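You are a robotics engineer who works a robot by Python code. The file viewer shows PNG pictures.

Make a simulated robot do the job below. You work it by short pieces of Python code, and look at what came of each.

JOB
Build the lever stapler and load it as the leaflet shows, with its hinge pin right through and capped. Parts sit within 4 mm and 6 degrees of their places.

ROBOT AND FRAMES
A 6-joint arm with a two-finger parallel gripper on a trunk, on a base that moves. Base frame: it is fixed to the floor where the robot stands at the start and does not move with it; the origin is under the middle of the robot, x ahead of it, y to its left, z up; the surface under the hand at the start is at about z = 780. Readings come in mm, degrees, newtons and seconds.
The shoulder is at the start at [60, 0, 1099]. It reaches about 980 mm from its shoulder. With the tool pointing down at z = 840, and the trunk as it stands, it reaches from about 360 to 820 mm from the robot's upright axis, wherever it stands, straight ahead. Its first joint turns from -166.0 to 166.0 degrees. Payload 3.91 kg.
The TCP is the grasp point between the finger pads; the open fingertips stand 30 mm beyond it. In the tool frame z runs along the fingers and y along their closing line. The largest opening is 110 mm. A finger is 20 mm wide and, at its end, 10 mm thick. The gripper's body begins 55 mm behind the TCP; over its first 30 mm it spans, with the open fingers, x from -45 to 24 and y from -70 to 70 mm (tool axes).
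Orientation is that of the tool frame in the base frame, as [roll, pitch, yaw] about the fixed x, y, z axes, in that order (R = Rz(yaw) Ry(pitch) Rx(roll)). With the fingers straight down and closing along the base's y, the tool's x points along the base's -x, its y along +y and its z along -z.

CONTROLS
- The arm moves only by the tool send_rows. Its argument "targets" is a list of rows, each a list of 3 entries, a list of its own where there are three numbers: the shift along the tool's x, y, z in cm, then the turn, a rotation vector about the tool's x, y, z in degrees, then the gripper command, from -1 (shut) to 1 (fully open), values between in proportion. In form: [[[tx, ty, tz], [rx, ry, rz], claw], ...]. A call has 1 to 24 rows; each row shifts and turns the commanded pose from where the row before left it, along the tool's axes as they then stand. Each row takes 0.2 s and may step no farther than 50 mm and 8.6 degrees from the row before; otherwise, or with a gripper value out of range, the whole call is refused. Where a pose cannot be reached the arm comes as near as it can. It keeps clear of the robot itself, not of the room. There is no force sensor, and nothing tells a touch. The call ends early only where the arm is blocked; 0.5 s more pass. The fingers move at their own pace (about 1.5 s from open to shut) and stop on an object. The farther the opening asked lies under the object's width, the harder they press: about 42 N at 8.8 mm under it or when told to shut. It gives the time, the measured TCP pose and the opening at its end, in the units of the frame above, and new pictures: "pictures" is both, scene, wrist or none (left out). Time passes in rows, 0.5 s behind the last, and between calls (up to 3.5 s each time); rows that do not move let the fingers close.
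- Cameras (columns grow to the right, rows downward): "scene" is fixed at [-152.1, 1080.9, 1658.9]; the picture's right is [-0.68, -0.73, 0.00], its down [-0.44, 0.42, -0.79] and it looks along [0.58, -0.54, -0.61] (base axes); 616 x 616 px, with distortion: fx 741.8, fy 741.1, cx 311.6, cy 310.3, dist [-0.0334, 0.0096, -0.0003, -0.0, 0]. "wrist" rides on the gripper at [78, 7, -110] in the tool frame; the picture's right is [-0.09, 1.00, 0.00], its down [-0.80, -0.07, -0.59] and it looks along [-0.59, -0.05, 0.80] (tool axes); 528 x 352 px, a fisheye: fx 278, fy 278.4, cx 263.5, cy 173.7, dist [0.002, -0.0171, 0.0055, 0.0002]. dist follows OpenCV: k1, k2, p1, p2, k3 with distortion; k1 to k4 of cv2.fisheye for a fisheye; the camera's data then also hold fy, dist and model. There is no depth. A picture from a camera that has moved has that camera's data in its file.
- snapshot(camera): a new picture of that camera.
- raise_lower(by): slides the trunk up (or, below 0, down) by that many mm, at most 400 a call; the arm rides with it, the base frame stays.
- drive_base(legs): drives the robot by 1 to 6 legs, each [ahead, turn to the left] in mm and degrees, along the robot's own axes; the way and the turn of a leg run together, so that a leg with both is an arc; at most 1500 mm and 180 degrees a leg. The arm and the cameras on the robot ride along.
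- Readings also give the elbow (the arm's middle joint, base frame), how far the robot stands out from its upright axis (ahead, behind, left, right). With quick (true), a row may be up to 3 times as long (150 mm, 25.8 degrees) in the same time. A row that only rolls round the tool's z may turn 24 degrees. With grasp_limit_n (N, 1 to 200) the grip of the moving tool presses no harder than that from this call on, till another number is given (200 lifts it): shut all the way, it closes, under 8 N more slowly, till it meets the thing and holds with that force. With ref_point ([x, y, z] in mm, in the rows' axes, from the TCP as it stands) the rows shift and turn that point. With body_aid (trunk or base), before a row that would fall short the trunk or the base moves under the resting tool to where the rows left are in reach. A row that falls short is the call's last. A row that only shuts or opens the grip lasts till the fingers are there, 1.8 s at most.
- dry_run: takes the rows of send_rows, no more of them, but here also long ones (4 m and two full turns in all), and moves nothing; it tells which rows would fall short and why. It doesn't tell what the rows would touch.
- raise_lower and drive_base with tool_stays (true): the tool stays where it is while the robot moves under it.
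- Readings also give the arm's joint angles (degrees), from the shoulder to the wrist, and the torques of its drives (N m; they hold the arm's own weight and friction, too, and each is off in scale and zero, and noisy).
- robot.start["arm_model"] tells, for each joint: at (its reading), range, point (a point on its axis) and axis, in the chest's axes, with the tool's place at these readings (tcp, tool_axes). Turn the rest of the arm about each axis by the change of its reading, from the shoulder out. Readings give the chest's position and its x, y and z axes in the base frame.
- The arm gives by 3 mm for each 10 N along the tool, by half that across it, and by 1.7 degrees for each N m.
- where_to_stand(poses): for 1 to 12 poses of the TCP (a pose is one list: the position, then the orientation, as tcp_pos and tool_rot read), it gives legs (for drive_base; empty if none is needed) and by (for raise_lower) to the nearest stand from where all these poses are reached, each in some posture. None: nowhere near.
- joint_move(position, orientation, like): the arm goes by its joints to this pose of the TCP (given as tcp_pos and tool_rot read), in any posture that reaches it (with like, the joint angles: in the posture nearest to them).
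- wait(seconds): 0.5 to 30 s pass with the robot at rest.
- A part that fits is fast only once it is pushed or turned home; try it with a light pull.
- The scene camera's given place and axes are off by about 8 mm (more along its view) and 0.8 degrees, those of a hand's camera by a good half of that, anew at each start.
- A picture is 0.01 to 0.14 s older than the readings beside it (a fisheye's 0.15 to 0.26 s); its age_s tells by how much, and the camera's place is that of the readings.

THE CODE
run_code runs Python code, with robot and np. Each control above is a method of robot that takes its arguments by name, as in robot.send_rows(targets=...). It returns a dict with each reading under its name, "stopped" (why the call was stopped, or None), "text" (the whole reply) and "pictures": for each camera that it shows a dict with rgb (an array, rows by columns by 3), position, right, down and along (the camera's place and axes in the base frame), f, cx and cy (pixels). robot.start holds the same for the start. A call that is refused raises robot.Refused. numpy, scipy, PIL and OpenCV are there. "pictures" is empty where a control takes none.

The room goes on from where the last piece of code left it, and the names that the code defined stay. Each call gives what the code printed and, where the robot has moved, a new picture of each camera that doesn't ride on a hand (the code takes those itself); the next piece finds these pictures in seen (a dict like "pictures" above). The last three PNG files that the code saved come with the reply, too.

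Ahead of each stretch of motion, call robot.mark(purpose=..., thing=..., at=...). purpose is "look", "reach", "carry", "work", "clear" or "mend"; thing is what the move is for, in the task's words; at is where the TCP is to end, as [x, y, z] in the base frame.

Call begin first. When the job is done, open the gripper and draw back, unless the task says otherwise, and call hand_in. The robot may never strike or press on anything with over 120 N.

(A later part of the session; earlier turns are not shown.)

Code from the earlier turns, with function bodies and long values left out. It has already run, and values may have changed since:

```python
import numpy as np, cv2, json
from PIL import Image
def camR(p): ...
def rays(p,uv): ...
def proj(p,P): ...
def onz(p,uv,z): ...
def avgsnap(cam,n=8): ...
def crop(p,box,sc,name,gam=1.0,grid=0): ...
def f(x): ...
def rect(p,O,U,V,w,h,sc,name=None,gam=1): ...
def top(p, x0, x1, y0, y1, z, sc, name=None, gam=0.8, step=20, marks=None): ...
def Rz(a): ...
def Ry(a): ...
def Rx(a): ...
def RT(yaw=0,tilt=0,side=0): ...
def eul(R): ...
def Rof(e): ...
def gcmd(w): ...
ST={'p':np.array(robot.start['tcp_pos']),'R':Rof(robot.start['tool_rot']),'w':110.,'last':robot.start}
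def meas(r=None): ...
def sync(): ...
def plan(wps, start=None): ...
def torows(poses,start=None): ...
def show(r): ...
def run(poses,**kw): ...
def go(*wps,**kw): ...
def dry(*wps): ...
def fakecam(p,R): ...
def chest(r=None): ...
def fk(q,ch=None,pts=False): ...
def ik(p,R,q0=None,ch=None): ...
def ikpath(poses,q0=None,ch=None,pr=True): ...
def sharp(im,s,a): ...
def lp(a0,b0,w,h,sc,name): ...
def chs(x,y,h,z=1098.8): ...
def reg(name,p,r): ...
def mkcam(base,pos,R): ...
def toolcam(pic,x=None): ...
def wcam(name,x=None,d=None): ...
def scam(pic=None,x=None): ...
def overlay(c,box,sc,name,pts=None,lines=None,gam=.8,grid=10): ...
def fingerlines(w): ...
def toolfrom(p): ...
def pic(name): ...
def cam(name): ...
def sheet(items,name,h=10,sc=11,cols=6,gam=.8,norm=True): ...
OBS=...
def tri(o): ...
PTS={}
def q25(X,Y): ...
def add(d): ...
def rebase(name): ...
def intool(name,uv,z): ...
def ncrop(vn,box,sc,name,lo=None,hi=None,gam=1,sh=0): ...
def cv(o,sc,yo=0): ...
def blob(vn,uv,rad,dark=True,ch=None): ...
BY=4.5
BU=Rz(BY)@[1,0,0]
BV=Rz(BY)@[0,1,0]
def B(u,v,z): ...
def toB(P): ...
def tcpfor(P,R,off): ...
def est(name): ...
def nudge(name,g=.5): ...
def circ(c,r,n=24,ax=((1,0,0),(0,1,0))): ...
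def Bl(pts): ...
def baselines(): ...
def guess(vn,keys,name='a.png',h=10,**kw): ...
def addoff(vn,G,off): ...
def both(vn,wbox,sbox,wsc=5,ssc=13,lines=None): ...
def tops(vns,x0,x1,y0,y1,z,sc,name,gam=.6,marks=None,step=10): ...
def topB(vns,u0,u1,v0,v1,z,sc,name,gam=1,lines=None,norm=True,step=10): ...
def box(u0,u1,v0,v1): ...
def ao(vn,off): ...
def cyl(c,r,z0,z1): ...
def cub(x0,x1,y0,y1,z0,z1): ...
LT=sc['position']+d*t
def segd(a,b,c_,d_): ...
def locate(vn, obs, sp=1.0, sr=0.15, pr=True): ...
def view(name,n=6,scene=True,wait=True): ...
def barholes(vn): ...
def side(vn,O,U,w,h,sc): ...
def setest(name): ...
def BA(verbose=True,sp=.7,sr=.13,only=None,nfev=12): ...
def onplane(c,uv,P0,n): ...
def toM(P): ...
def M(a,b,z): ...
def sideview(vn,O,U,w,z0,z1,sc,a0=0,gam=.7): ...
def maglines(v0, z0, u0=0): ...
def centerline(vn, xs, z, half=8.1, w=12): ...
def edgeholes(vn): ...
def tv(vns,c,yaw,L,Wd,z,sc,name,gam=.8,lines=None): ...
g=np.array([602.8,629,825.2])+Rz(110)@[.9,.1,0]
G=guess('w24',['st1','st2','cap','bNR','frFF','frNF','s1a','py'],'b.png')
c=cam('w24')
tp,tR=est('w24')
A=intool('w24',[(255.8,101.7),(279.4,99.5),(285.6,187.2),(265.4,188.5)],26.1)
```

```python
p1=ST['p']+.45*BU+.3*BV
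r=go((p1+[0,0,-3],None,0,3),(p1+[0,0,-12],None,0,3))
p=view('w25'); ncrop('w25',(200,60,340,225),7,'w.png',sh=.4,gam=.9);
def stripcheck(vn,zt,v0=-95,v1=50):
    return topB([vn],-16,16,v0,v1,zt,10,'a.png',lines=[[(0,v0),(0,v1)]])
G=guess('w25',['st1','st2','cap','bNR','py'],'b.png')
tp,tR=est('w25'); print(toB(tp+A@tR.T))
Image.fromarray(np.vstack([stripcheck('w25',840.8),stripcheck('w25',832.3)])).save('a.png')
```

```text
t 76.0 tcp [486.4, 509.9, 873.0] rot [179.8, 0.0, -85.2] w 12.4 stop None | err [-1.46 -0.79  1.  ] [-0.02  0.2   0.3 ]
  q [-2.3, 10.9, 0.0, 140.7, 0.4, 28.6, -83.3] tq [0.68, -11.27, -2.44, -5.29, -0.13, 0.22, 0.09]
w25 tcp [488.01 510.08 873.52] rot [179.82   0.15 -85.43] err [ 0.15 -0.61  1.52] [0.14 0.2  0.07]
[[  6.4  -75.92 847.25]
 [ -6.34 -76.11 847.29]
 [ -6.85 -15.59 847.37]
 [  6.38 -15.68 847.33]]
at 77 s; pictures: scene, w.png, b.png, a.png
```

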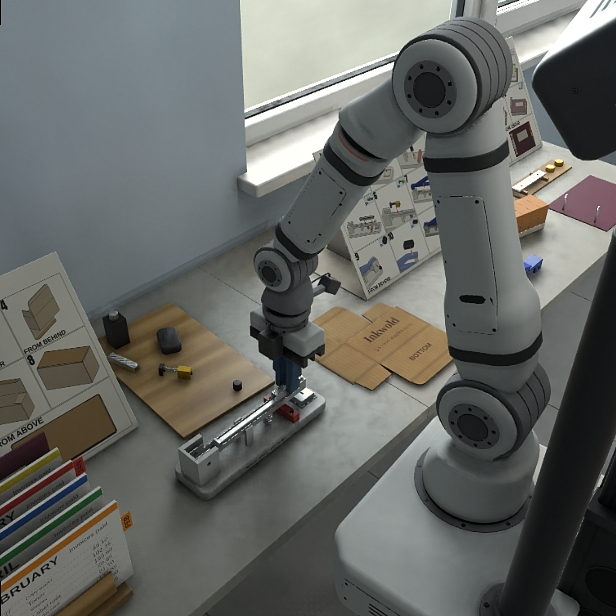

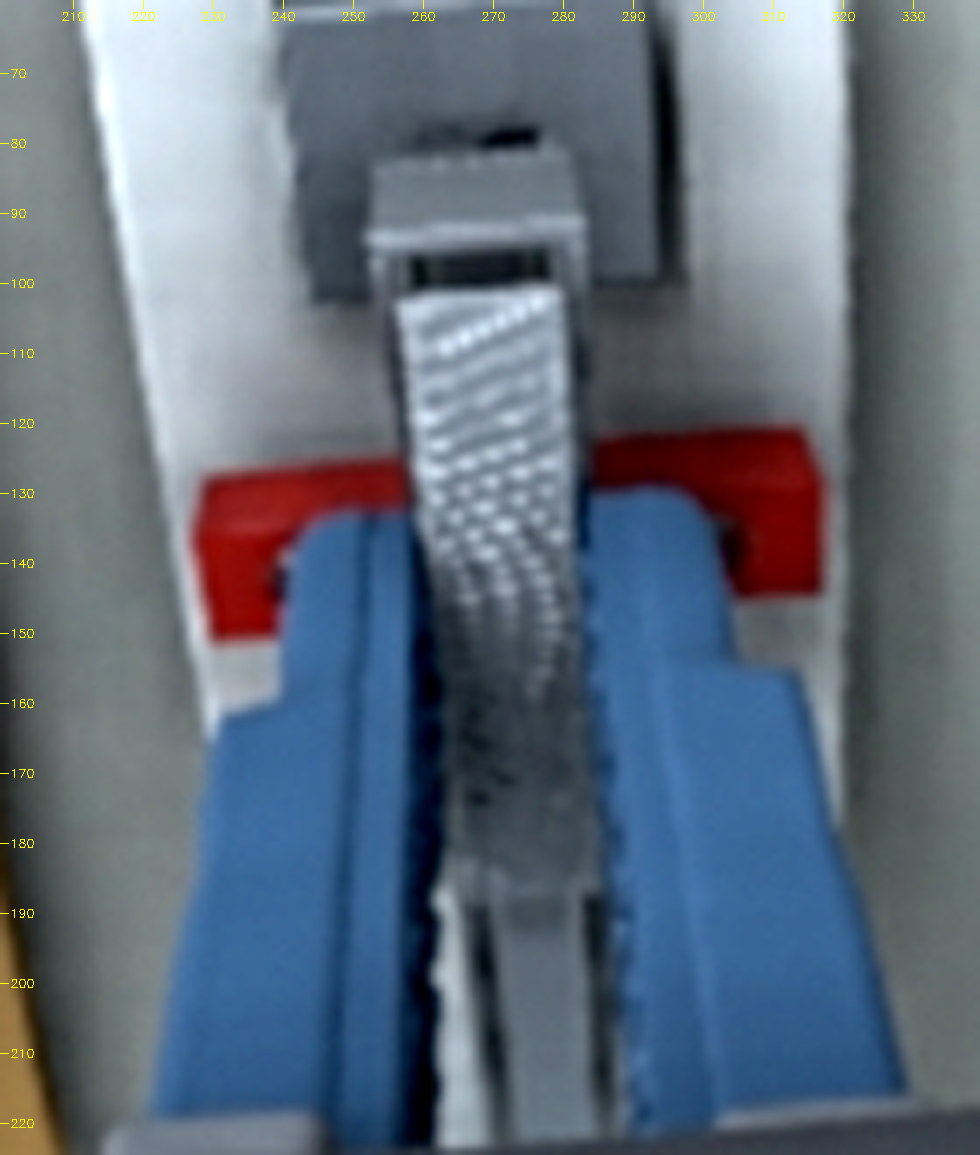

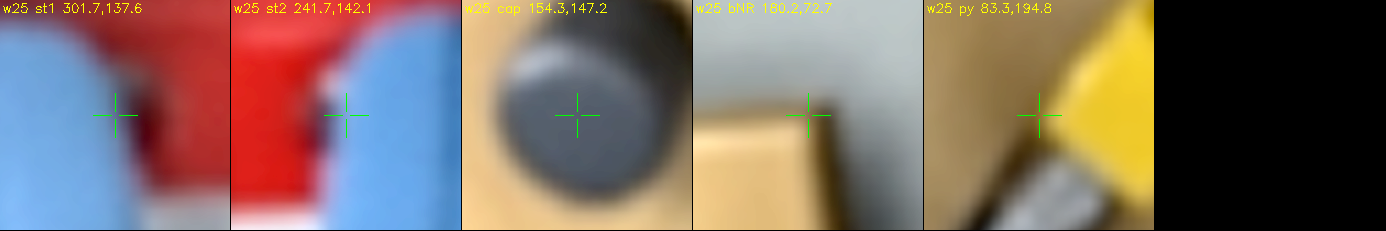

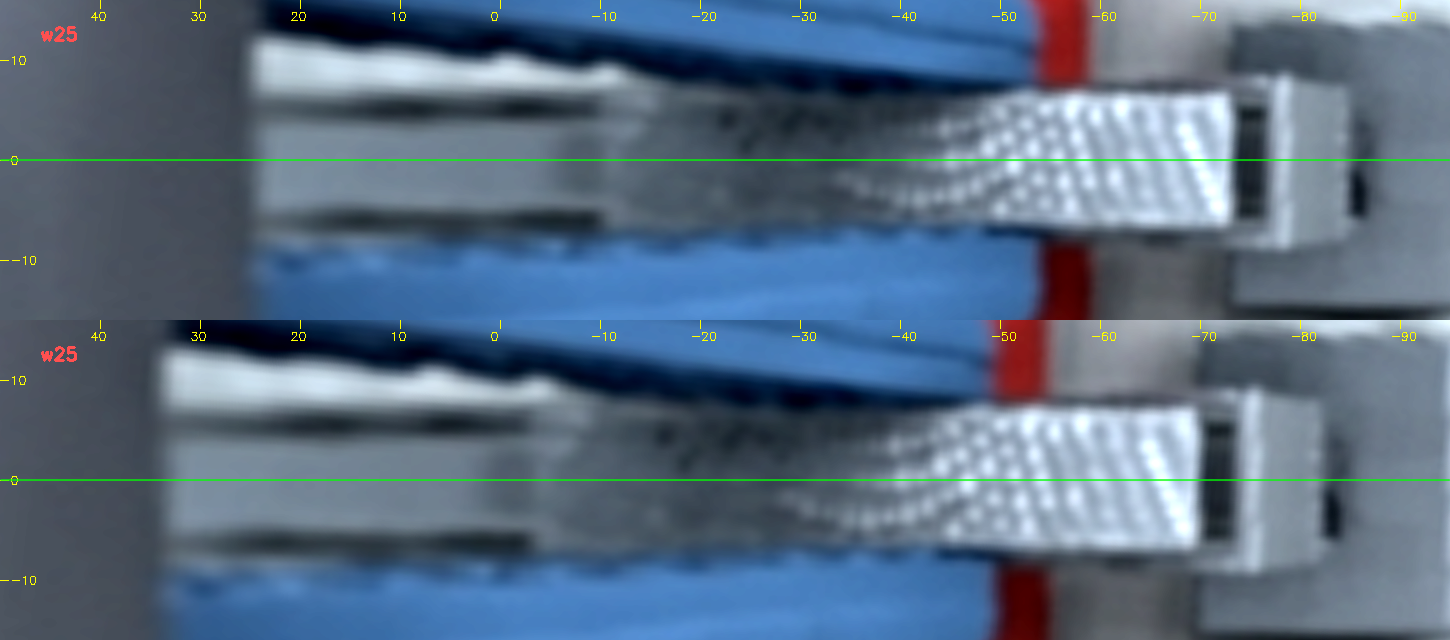

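```python
r=go((ST['p']+[0,0,-11],None,0,3))
p=view('w26'); ncrop('w26',(200,60,340,225),7,'w.png',sh=.4,gam=.9);
tp,tR=est('w26'); print(toB(tp+A@tR.T))
_=overlay(cam('S:w26'),(240,360,318,430),14,'a.png',lines=maglines(138.0,821.9,.2),gam=.8)
```

```text
t 77.8 tcp [486.5, 510.5, 862.4] rot [179.8, 0.0, -85.2] w 12.4 stop None | err [-1.36 -0.19  1.4 ] [-0.02  0.2   0.3 ]
  q [-2.3, 12.3, 0.0, 141.2, 0.4, 26.6, -83.3] tq [0.87, -10.47, -2.44, -5.58, -0.16, 0.39, 0.07]
w26 tcp [488.06 508.11 861.99] rot [179.75   0.07 -85.4 ] err [ 0.2  -2.58  0.99] [0.05 0.25 0.1 ]
[[  6.66 -76.7  836.1 ]
 [ -6.08 -76.9  836.15]
 [ -6.61 -16.37 836.19]
 [  6.62 -16.46 836.14]]
at 78 s; pictures: scene, w.png, a.png
```

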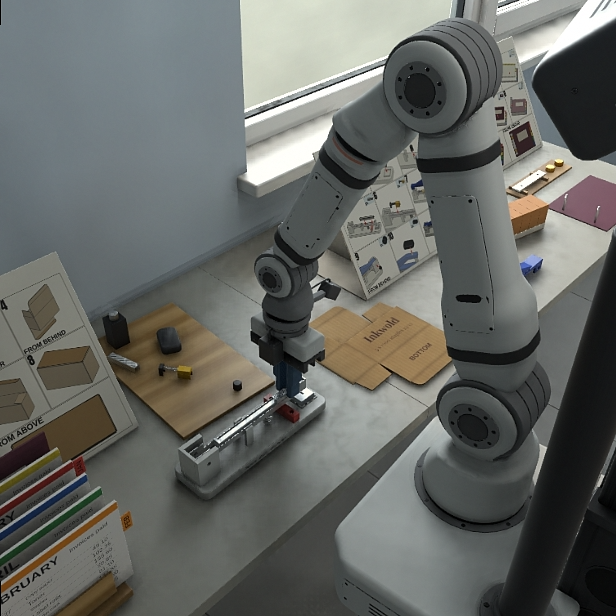

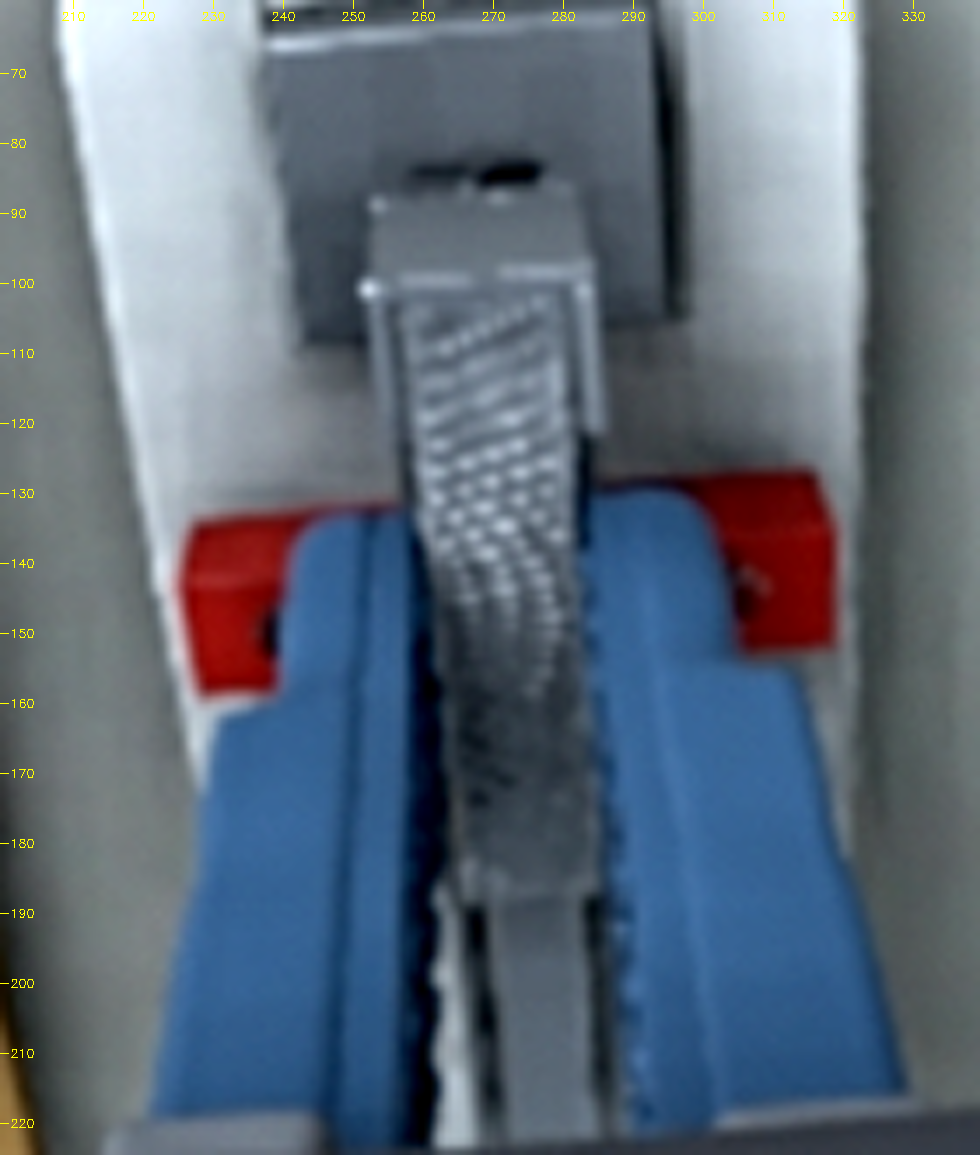

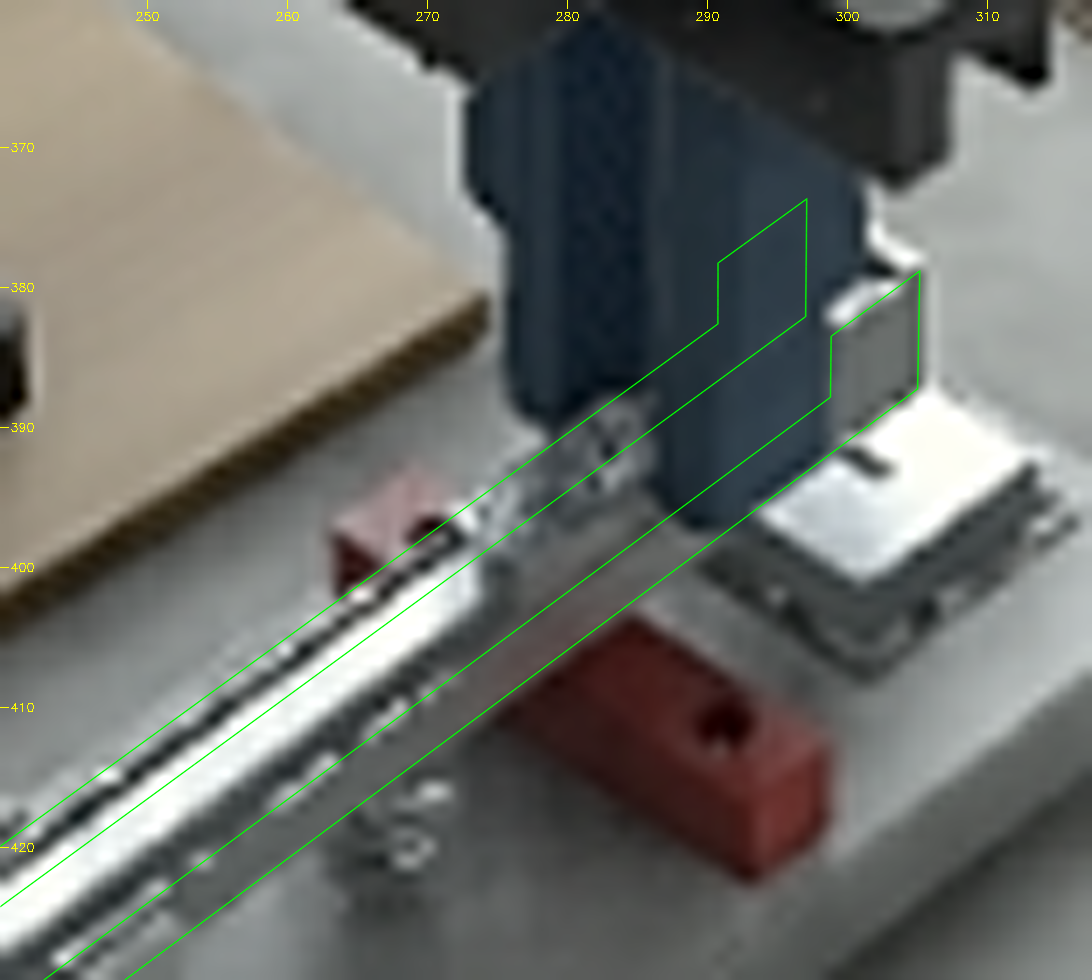

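```python
tc=toolcam(pic('w23'))
print(onplane(tc,[(117,229.5),(434,208),(100,271),(456,250),(82,338),(483,320)],(24,0,0),(1,0,0)))
# leaflet edge: intersect planes of the edge from several views
def edgeplane(vn,a,b):
    c=cam(vn); e=rays(c,[a,b]); n=np.cross(e[0],e[1]); return n/np.linalg.norm(n),c['position']
E=[edgeplane('S',(138.5,425.5),(55.5,251.5)),edgeplane('w23',(201,201),(18,350)),edgeplane('w20',(146,215),(16,345)),edgeplane('w14',(453,140),(459,240))]
for z in(820,880,920,960,1000,1050):
    Am=np.array([n[:2] for n,_ in E]); bm=np.array([n@c-n[2]*z for n,c in E]); x=np.linalg.lstsq(Am,bm,rcond=None)[0]; print(z,x,(Am@x-bm).round(1))
_=overlay(cam('w23'),(0,140,260,352),5,'a.png',lines=[[PTS['bxBR'],LT]])
```

```text
[[ 24.   -53.78 -56.94]
 [ 24.    54.12 -56.86]
 [ 24.   -53.18 -74.8 ]
 [ 24.    53.64 -75.09]
 [ 24.   -50.79 -97.78]
 [ 24.    52.11 -98.68]]
820 [645.69 704.13] [ 0.6 -0.5 -0.1  0.8]
880 [679.47 706.49] [ 0.7 -1.1  0.4  0.9]
920 [702.   708.05] [ 0.7 -1.4  0.7  1. ]
960 [724.52 709.62] [ 0.7 -1.8  1.   1.1]
1000 [747.04 711.19] [ 0.7 -2.1  1.3  1.2]
1050 [775.2  713.15] [ 0.7 -2.6  1.7  1.4]
at 78 s; pictures: a.png
```

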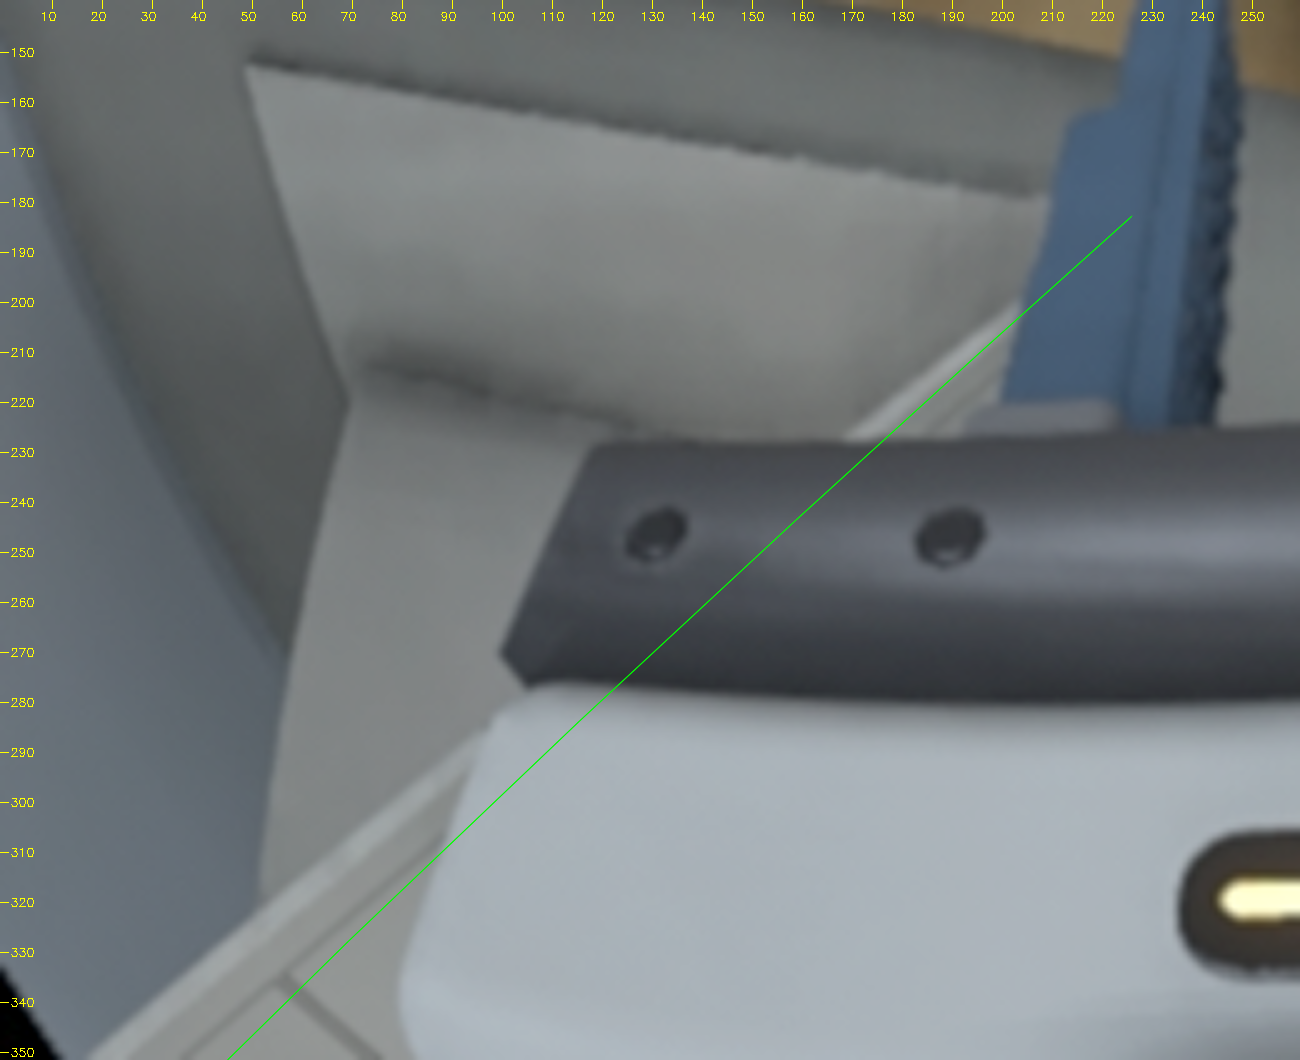

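```python
p0=ST['p'].copy()
r=go((p0+[0,0,-.8],None,0,3))
robot.mark(purpose='clear',thing='first staple strip',at=(p0+[0,0,28]).tolist())
r=go((None,None,24),(p0+[0,0,28],None,24,14))
ST['p']=ST['p']+[0,-.6,.6]
robot.mark(purpose='reach',thing='second staple strip',at=[758.1,645,825])
r=go(((540,520,900),RT(78),26,40),((730,605,880),RT(20),26,35),((758.1,645,856),RT(16.8),26,18))
p=view('w27'); crop(p,(0,0,528,352),2.5,'w.png',.8,20)
tv(['w27'],(758.1,645),16.8,80,30,799.6,14,'b.png',lines=[box(-30,30,-6.5,6.5)])
_=overlay(cam('S:w27'),(240,360,318,430),14,'a.png',lines=[Bl([(-6.3,-76,836.2),(6.5,-76,836.2),(6.5,-16,836.2),(-6.3,-16,836.2),(-6.3,-76,836.2)])],gam=.9)
```

```text
t 78.8 tcp [487.2, 509.4, 861.9] rot [179.8, 0.1, -85.2] w 12.4 stop None | err [-0.66 -1.29  1.7 ] [0.08 0.21 0.3 ]
  q [-2.3, 12.5, 0.0, 141.2, 0.4, 26.5, -83.4] tq [1.09, -11.3, -2.35, -4.58, -0.09, 0.35, 0.07]
t 80.5 tcp [487.7, 510.6, 889.8] rot [179.8, 0.1, -85.2] w 23.5 stop None | err [-0.16 -0.09  0.8 ] [0.08 0.21 0.3 ]
  q [-2.1, 8.3, 0.0, 140.0, 0.4, 31.9, -83.5] tq [0.48, -9.68, -2.23, -6.1, -0.12, 0.27, 0.14]
t 83.6 tcp [758.3, 647.0, 857.5] rot [-180.0, 0.1, -163.1] w 25.6 stop None | err [0.2 2.  1.5] [ 0.03 -0.1   0.1 ]
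  q [-9.8, 44.0, 0.0, 84.4, 0.0, 51.7, 2.2] tq [1.03, -24.68, -2.49, -7.68, -0.07, 0.17, 0.08]
w27 tcp [757.14 646.38 857.9 ] rot [ 179.94   -0.09 -163.18] err [-0.96  1.38  1.9 ] [0.03 0.11 0.02]
at 84 s; pictures: scene, w.png, b.png, a.png
```

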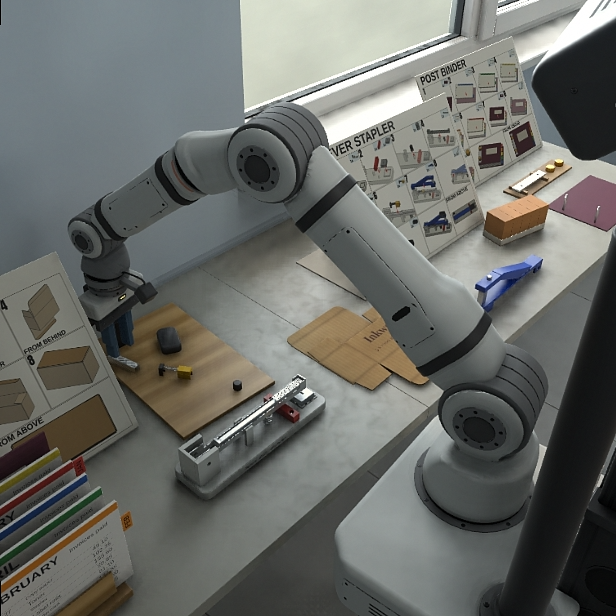

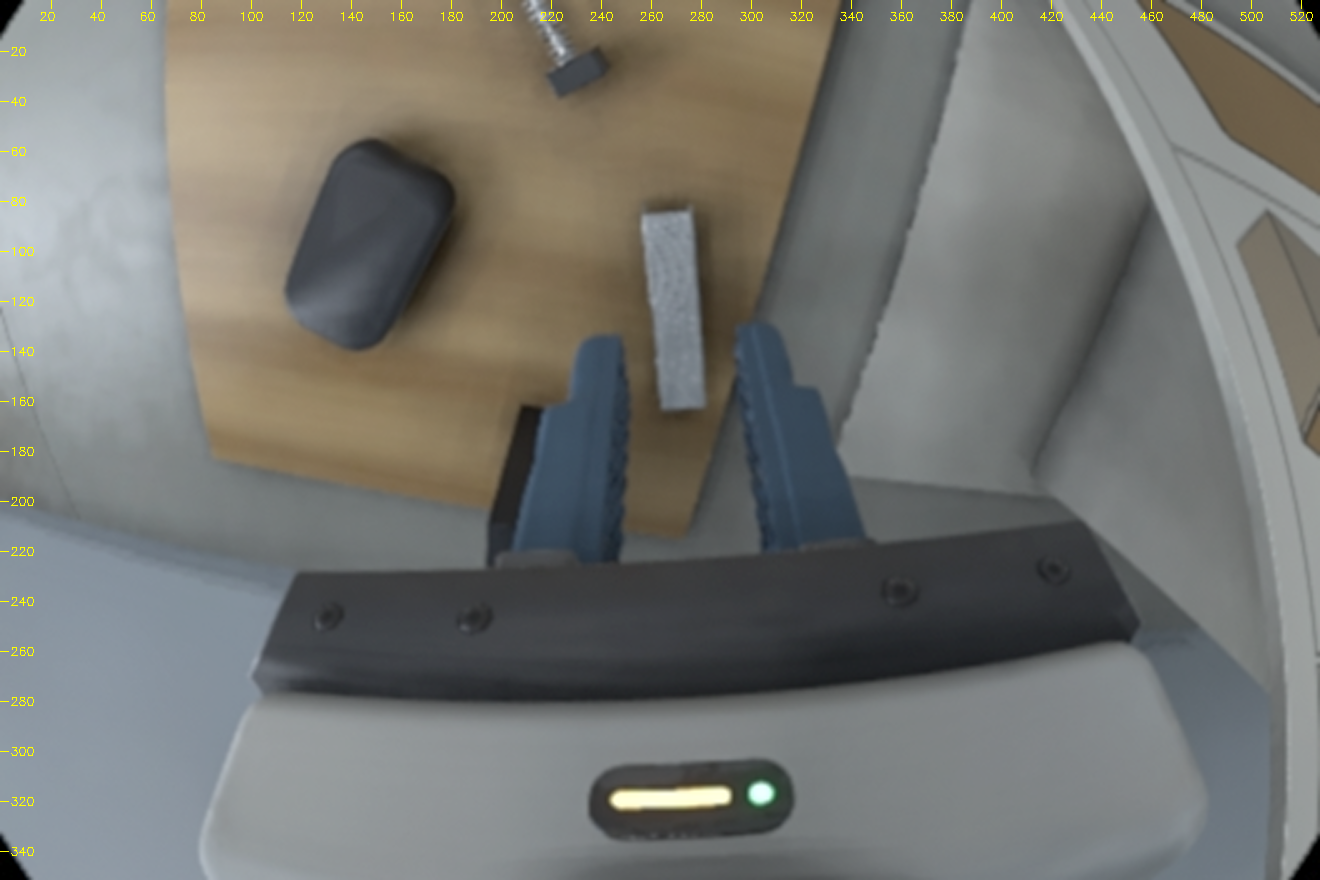

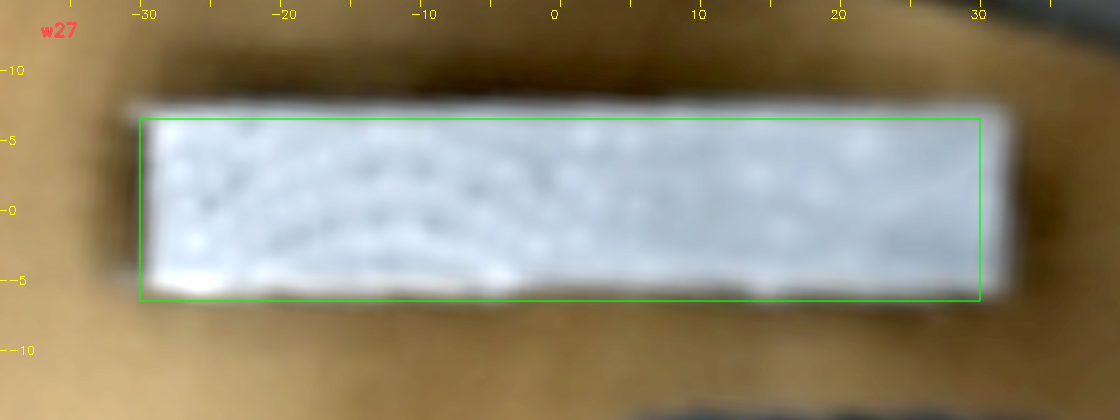

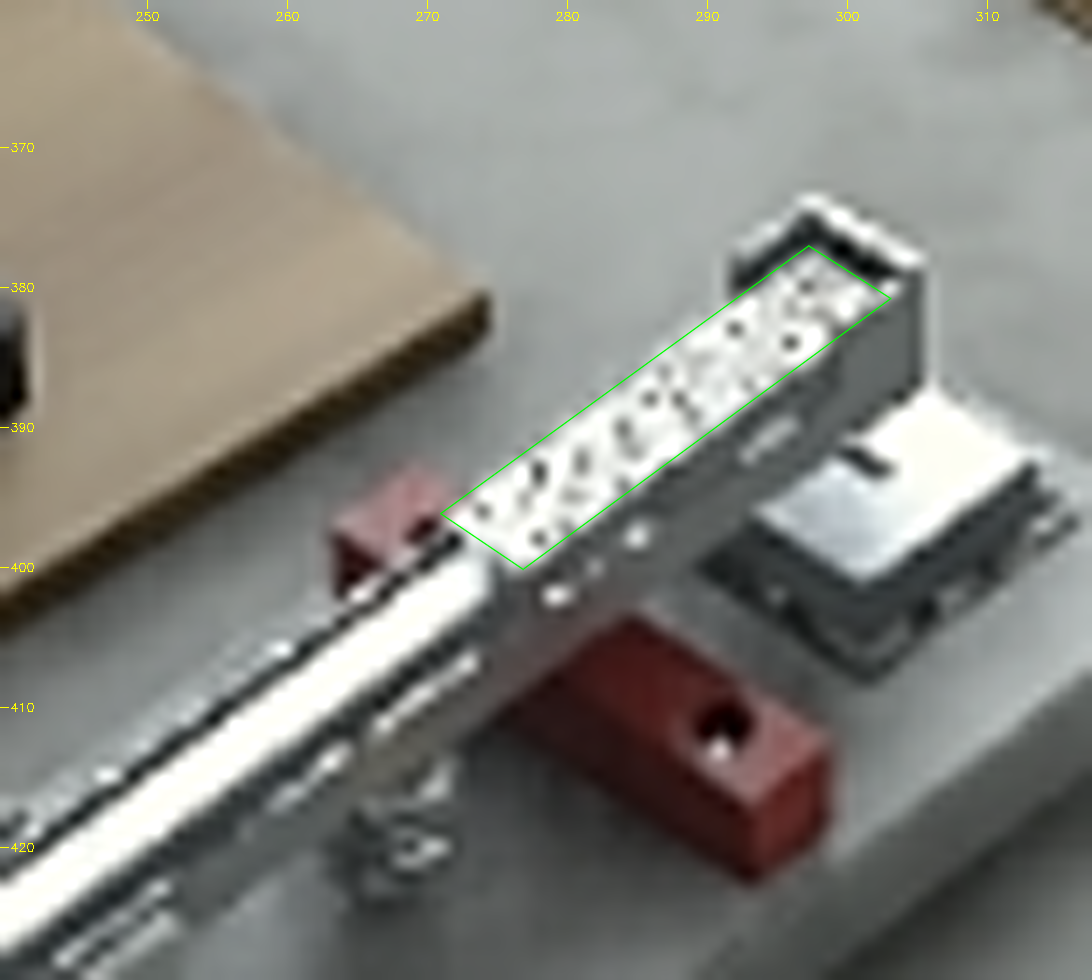

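```python
nudge('w27',1); ST['p'][2]-=.6
g=np.array([758.1,645,825.4])+Rz(16.8)@[.5,.8,0]
r=go((g+[0,0,10],RT(16.6),26,12),(g,None,26,5),(None,None,0),grasp_limit_n=14)
p=view('g6'); ncrop('g6',(200,80,340,225),8,'w.png',sh=.4,gam=.9);
```

```text
t 86.5 tcp [757.9, 645.1, 826.1] rot [180.0, -0.1, -163.5] w 12.4 stop None | err [-0.45 -0.81  0.7 ] [-0.03  0.1  -0.1 ]
  q [-9.6, 46.5, 0.0, 84.9, 0.0, 48.7, 2.4] tq [1.07, -24.32, -2.44, -8.0, -0.15, 0.34, 0.13]
g6 tcp [758.42 643.07 825.6 ] rot [ 179.87   -0.16 -163.7 ] err [ 0.07 -2.84  0.2 ] [ 0.08  0.19 -0.3 ]
at 87 s; pictures: scene, w.png
```

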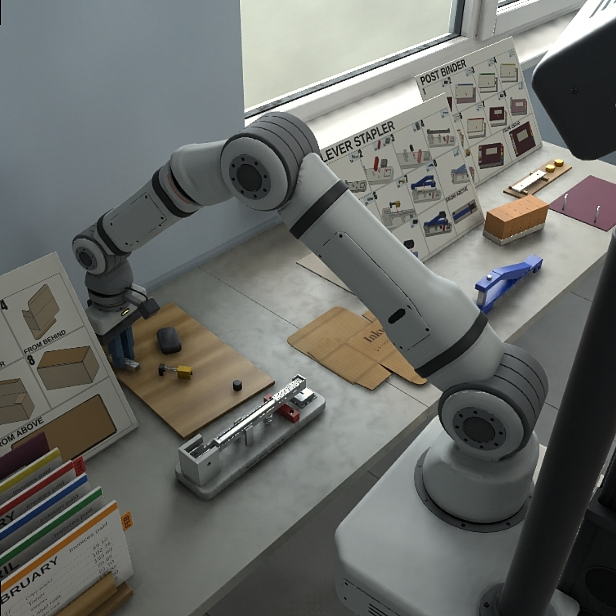

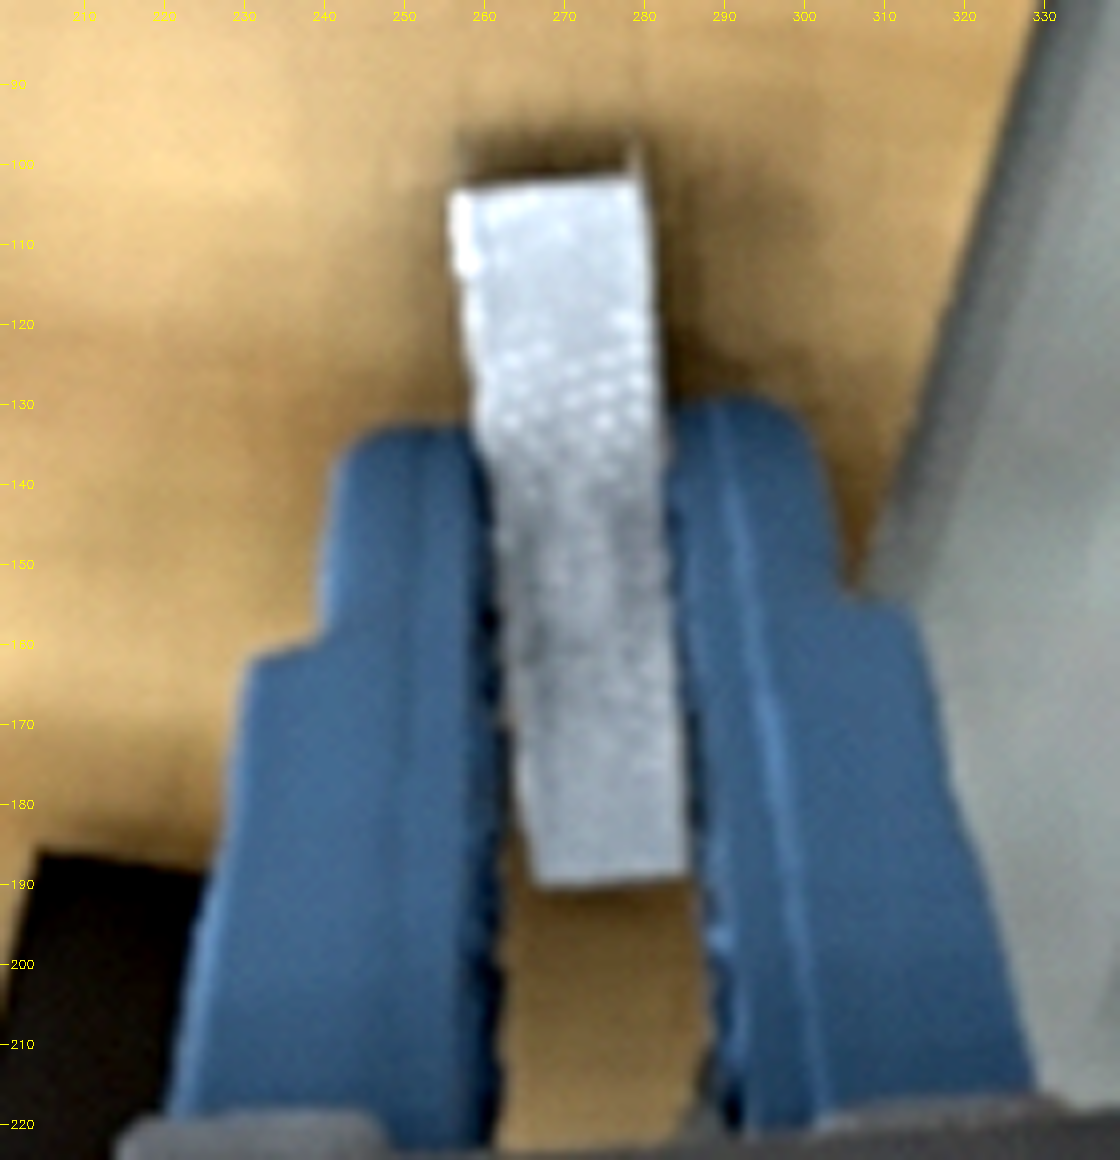

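```python
A=intool('g6',[(255.6,103),(279.6,101.1),(285.7,188.9),(266.0,190.4)],26.0); print(A,A.mean(0))
ST['p']=ST['p']+[0,-1.2,.2]
robot.mark(purpose='carry',thing='second staple strip',at=B(.2,15.3,862).tolist())
r=go((ST['p']+[0,0,22],None,0,11),((725,600,872),RT(22),0,30),(B(10,16,893),RT(BY+86),0,35),(B(.2,15.8,880),RT(BY+90),0,6))
p=view('w28'); ncrop('w28',(200,20,340,225),6,'w.png',sh=.4,gam=.9);
G=guess('w28',['st1','st2','cap','bNL','py','bxf'],'b.png')
```

```text
[[ 29.93  -6.67  26.  ]
 [ 29.89   6.29  26.  ]
 [-31.1    6.57  26.  ]
 [-31.17  -6.41  26.  ]] [-0.61 -0.05 26.  ]
t 90.7 tcp [481.7, 571.7, 878.7] rot [-180.0, 0.2, -85.5] w 12.3 stop None | err [-0.96  0.73 -1.3 ] [0.2  0.02 0.  ]
  q [-13.0, 11.2, 0.0, 138.5, 0.3, 30.1, -72.5] tq [0.73, -11.66, -2.3, -5.81, -0.07, 0.25, 0.07]
w28 tcp [482.44 571.16 879.84] rot [179.99   0.07 -85.65] err [-0.22  0.19 -0.16] [ 0.07  0.02 -0.15]
at 91 s; pictures: scene, w.png, b.png
```

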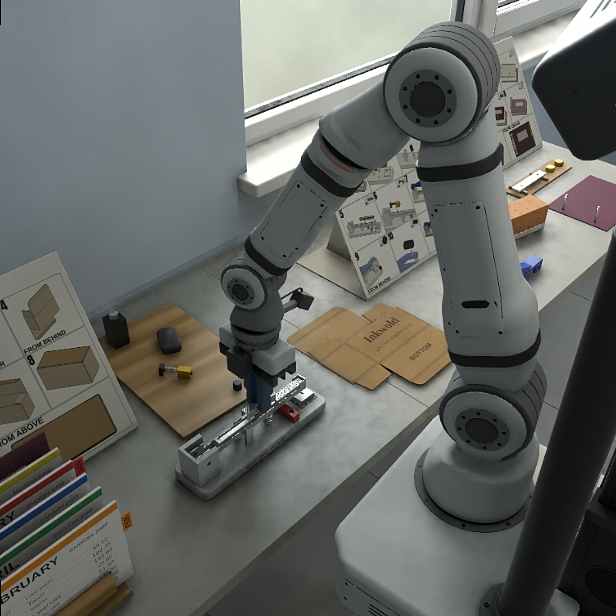

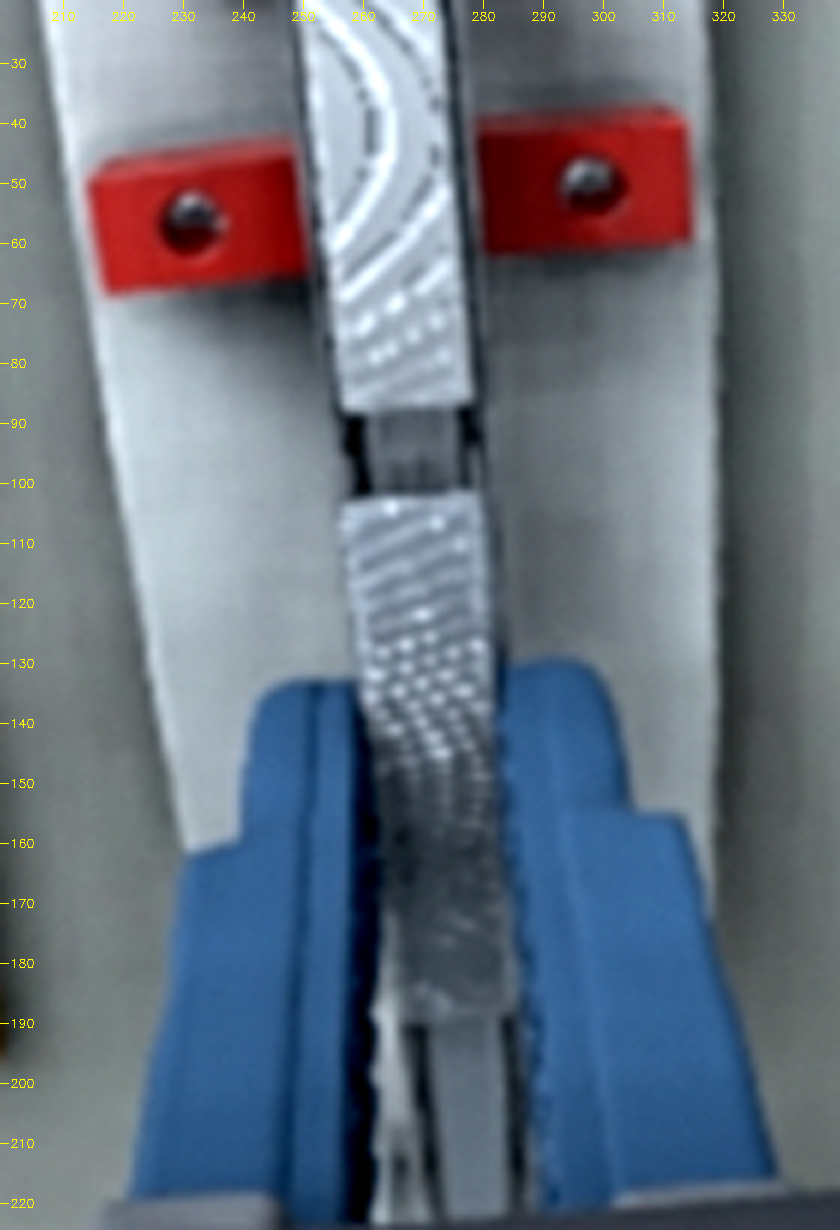

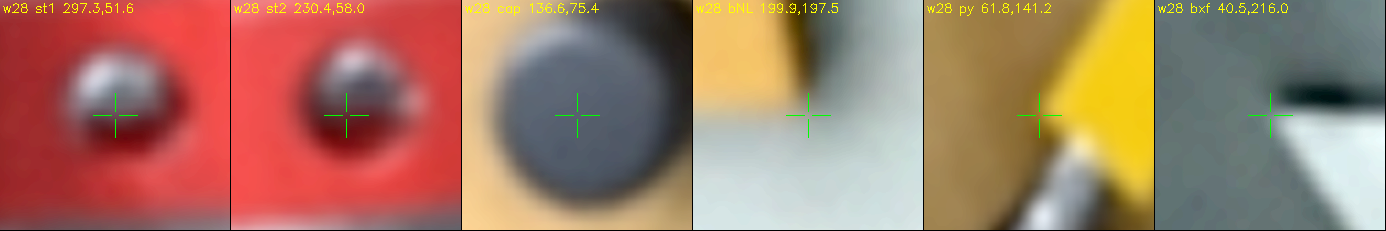

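```python
addoff('w28',G,{'st1':(.9,-1.2),'st2':(.7,-1.2),'cap':(.6,-.4),'bNL':(-.4,-.3),'py':(0,-.8),'bxf':(.4,-.4)})
locate('w28',[(k,OBS[k]['w28']) for k in G],sp=.7)
c=cam('w28'); tp,tR=est('w28')
print('strip1 rear',toB(onz(c,[(256.6,88.3),(278.2,86.7)],836.2)))
print('rail',toB(onz(c,[(268.5,95),(275.9,195),(277.7,215)],832.3)))
A=intool('w28',[(255.9,102.9),(279.6,101.1),(285.6,188.7),(266.0,190.2)],26.0); print('strip2',toB(tp+A@tR.T))
Image.fromarray(np.vstack([stripcheck('w28',836.2,-70,100),stripcheck('w28',832.3,-70,100),stripcheck('w28',tp[2]-26,-70,100)])).save('a.png')
```

```text
w28 d [ 0.37  0.64 -0.07 -0.01 -0.04  0.01] res [-0.2  0.3 -0.1  0.2 -0.2 -0.4  0.7 -0.1  0.1  0.1 -0.4 -0. ] tcp B [  0.11  16.87 879.3 ] ST B [  0.2  15.8 880. ]
strip1 rear [[  6.31 -15.61 836.2 ]
 [ -6.45 -15.46 836.2 ]]
rail [[ -0.24  -9.25 832.3 ]
 [  0.87  70.93 832.3 ]
 [  0.82  92.69 832.3 ]]
strip2 [[  6.55 -13.06 853.24]
 [ -6.24 -12.95 853.24]
 [ -6.34  47.86 853.37]
 [  6.56  47.91 853.37]]
at 91 s; pictures: a.png
```

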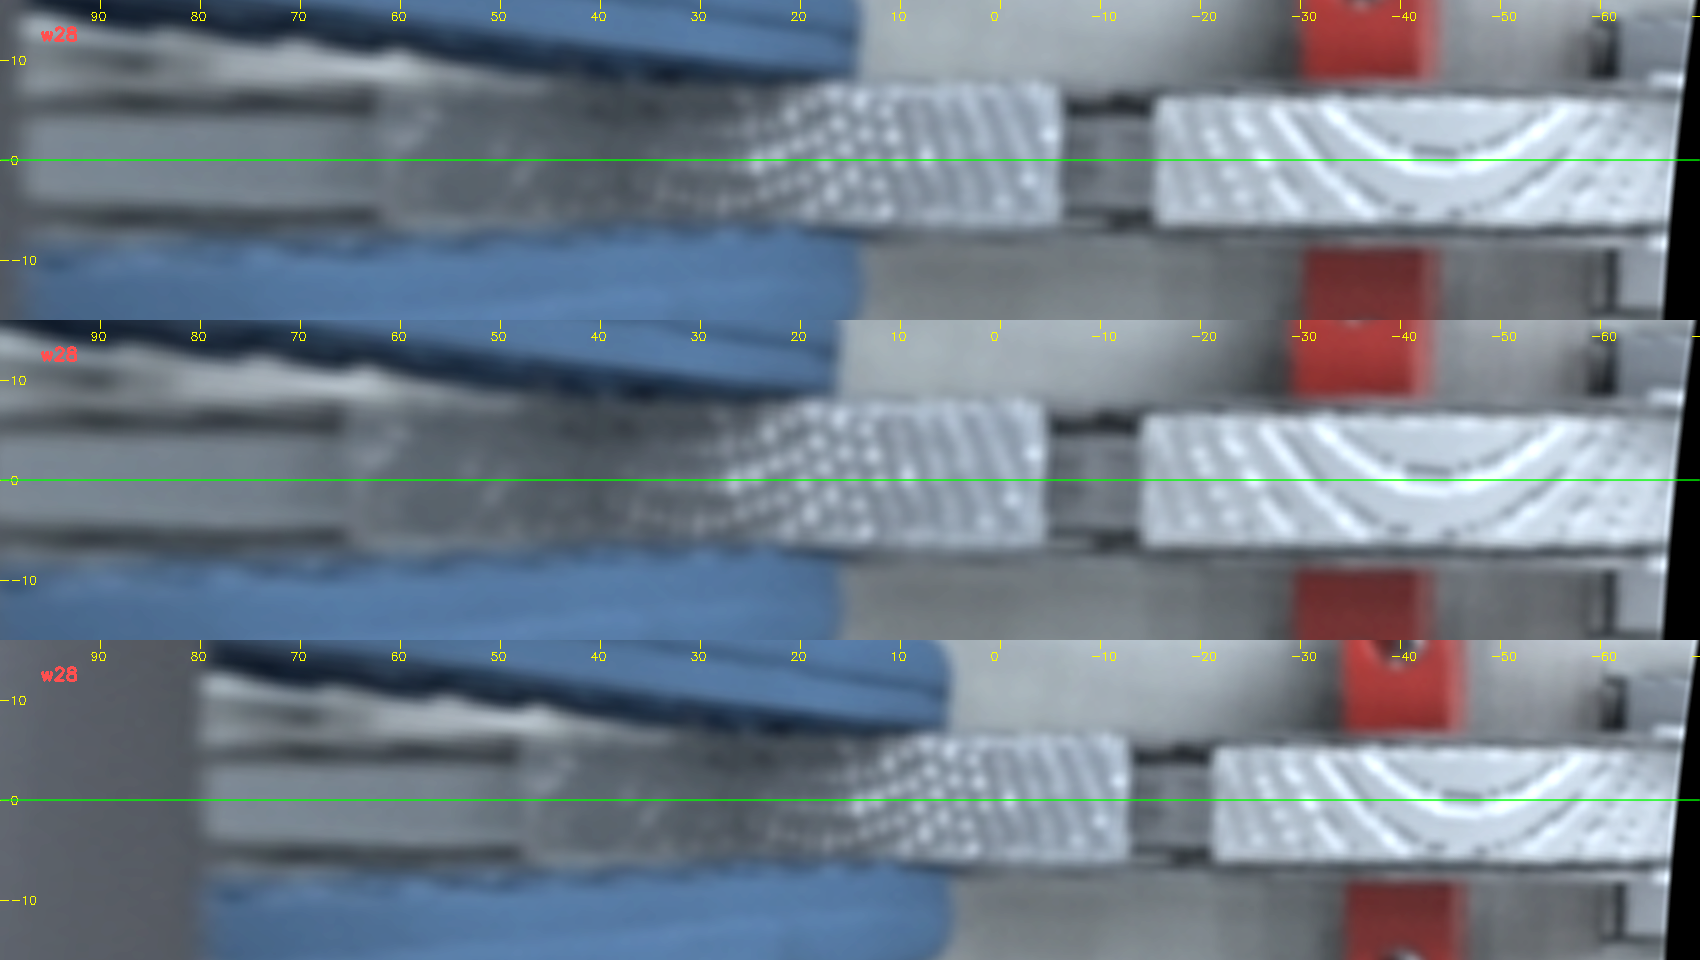

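```python
p1=ST['p']-.15*BU-1.4*BV
r=go((p1+[0,0,-3],None,0,4),(p1+[0,0,-17.5],None,0,3))
p=view('w29'); tp,tR=est('w29'); print(toB(tp+A@tR.T))
ncrop('w29',(200,40,340,225),6,'w.png',sh=.4,gam=.9);
_=overlay(cam('S:w29'),(220,365,318,445),12,'a.png',lines=[Bl([(-6.3,-14.3,836.2),(6.5,-14.3,836.2),(6.5,45.7,836.2),(-6.3,45.7,836.2),(-6.3,-14.3,836.2)])],gam=.9)
```

```text
t 92.6 tcp [482.3, 568.9, 861.7] rot [179.9, 0.2, -85.6] w 12.3 stop None | err [-0.32 -0.66 -0.8 ] [ 0.19  0.12 -0.1 ]
  q [-12.7, 13.6, 0.0, 139.3, 0.3, 27.0, -72.7] tq [0.37, -12.02, -2.34, -4.93, -0.21, 0.35, 0.16]
w29 tcp [482.31 569.63 861.35] rot [179.95   0.01 -85.68] err [-0.31  0.07 -1.15] [ 0.01  0.06 -0.18]
[[  6.06 -15.83 835.48]
 [ -6.73 -15.71 835.5 ]
 [ -6.81  45.1  835.56]
 [  6.1   45.15 835.55]]
at 93 s; pictures: scene, w.png, a.png
```

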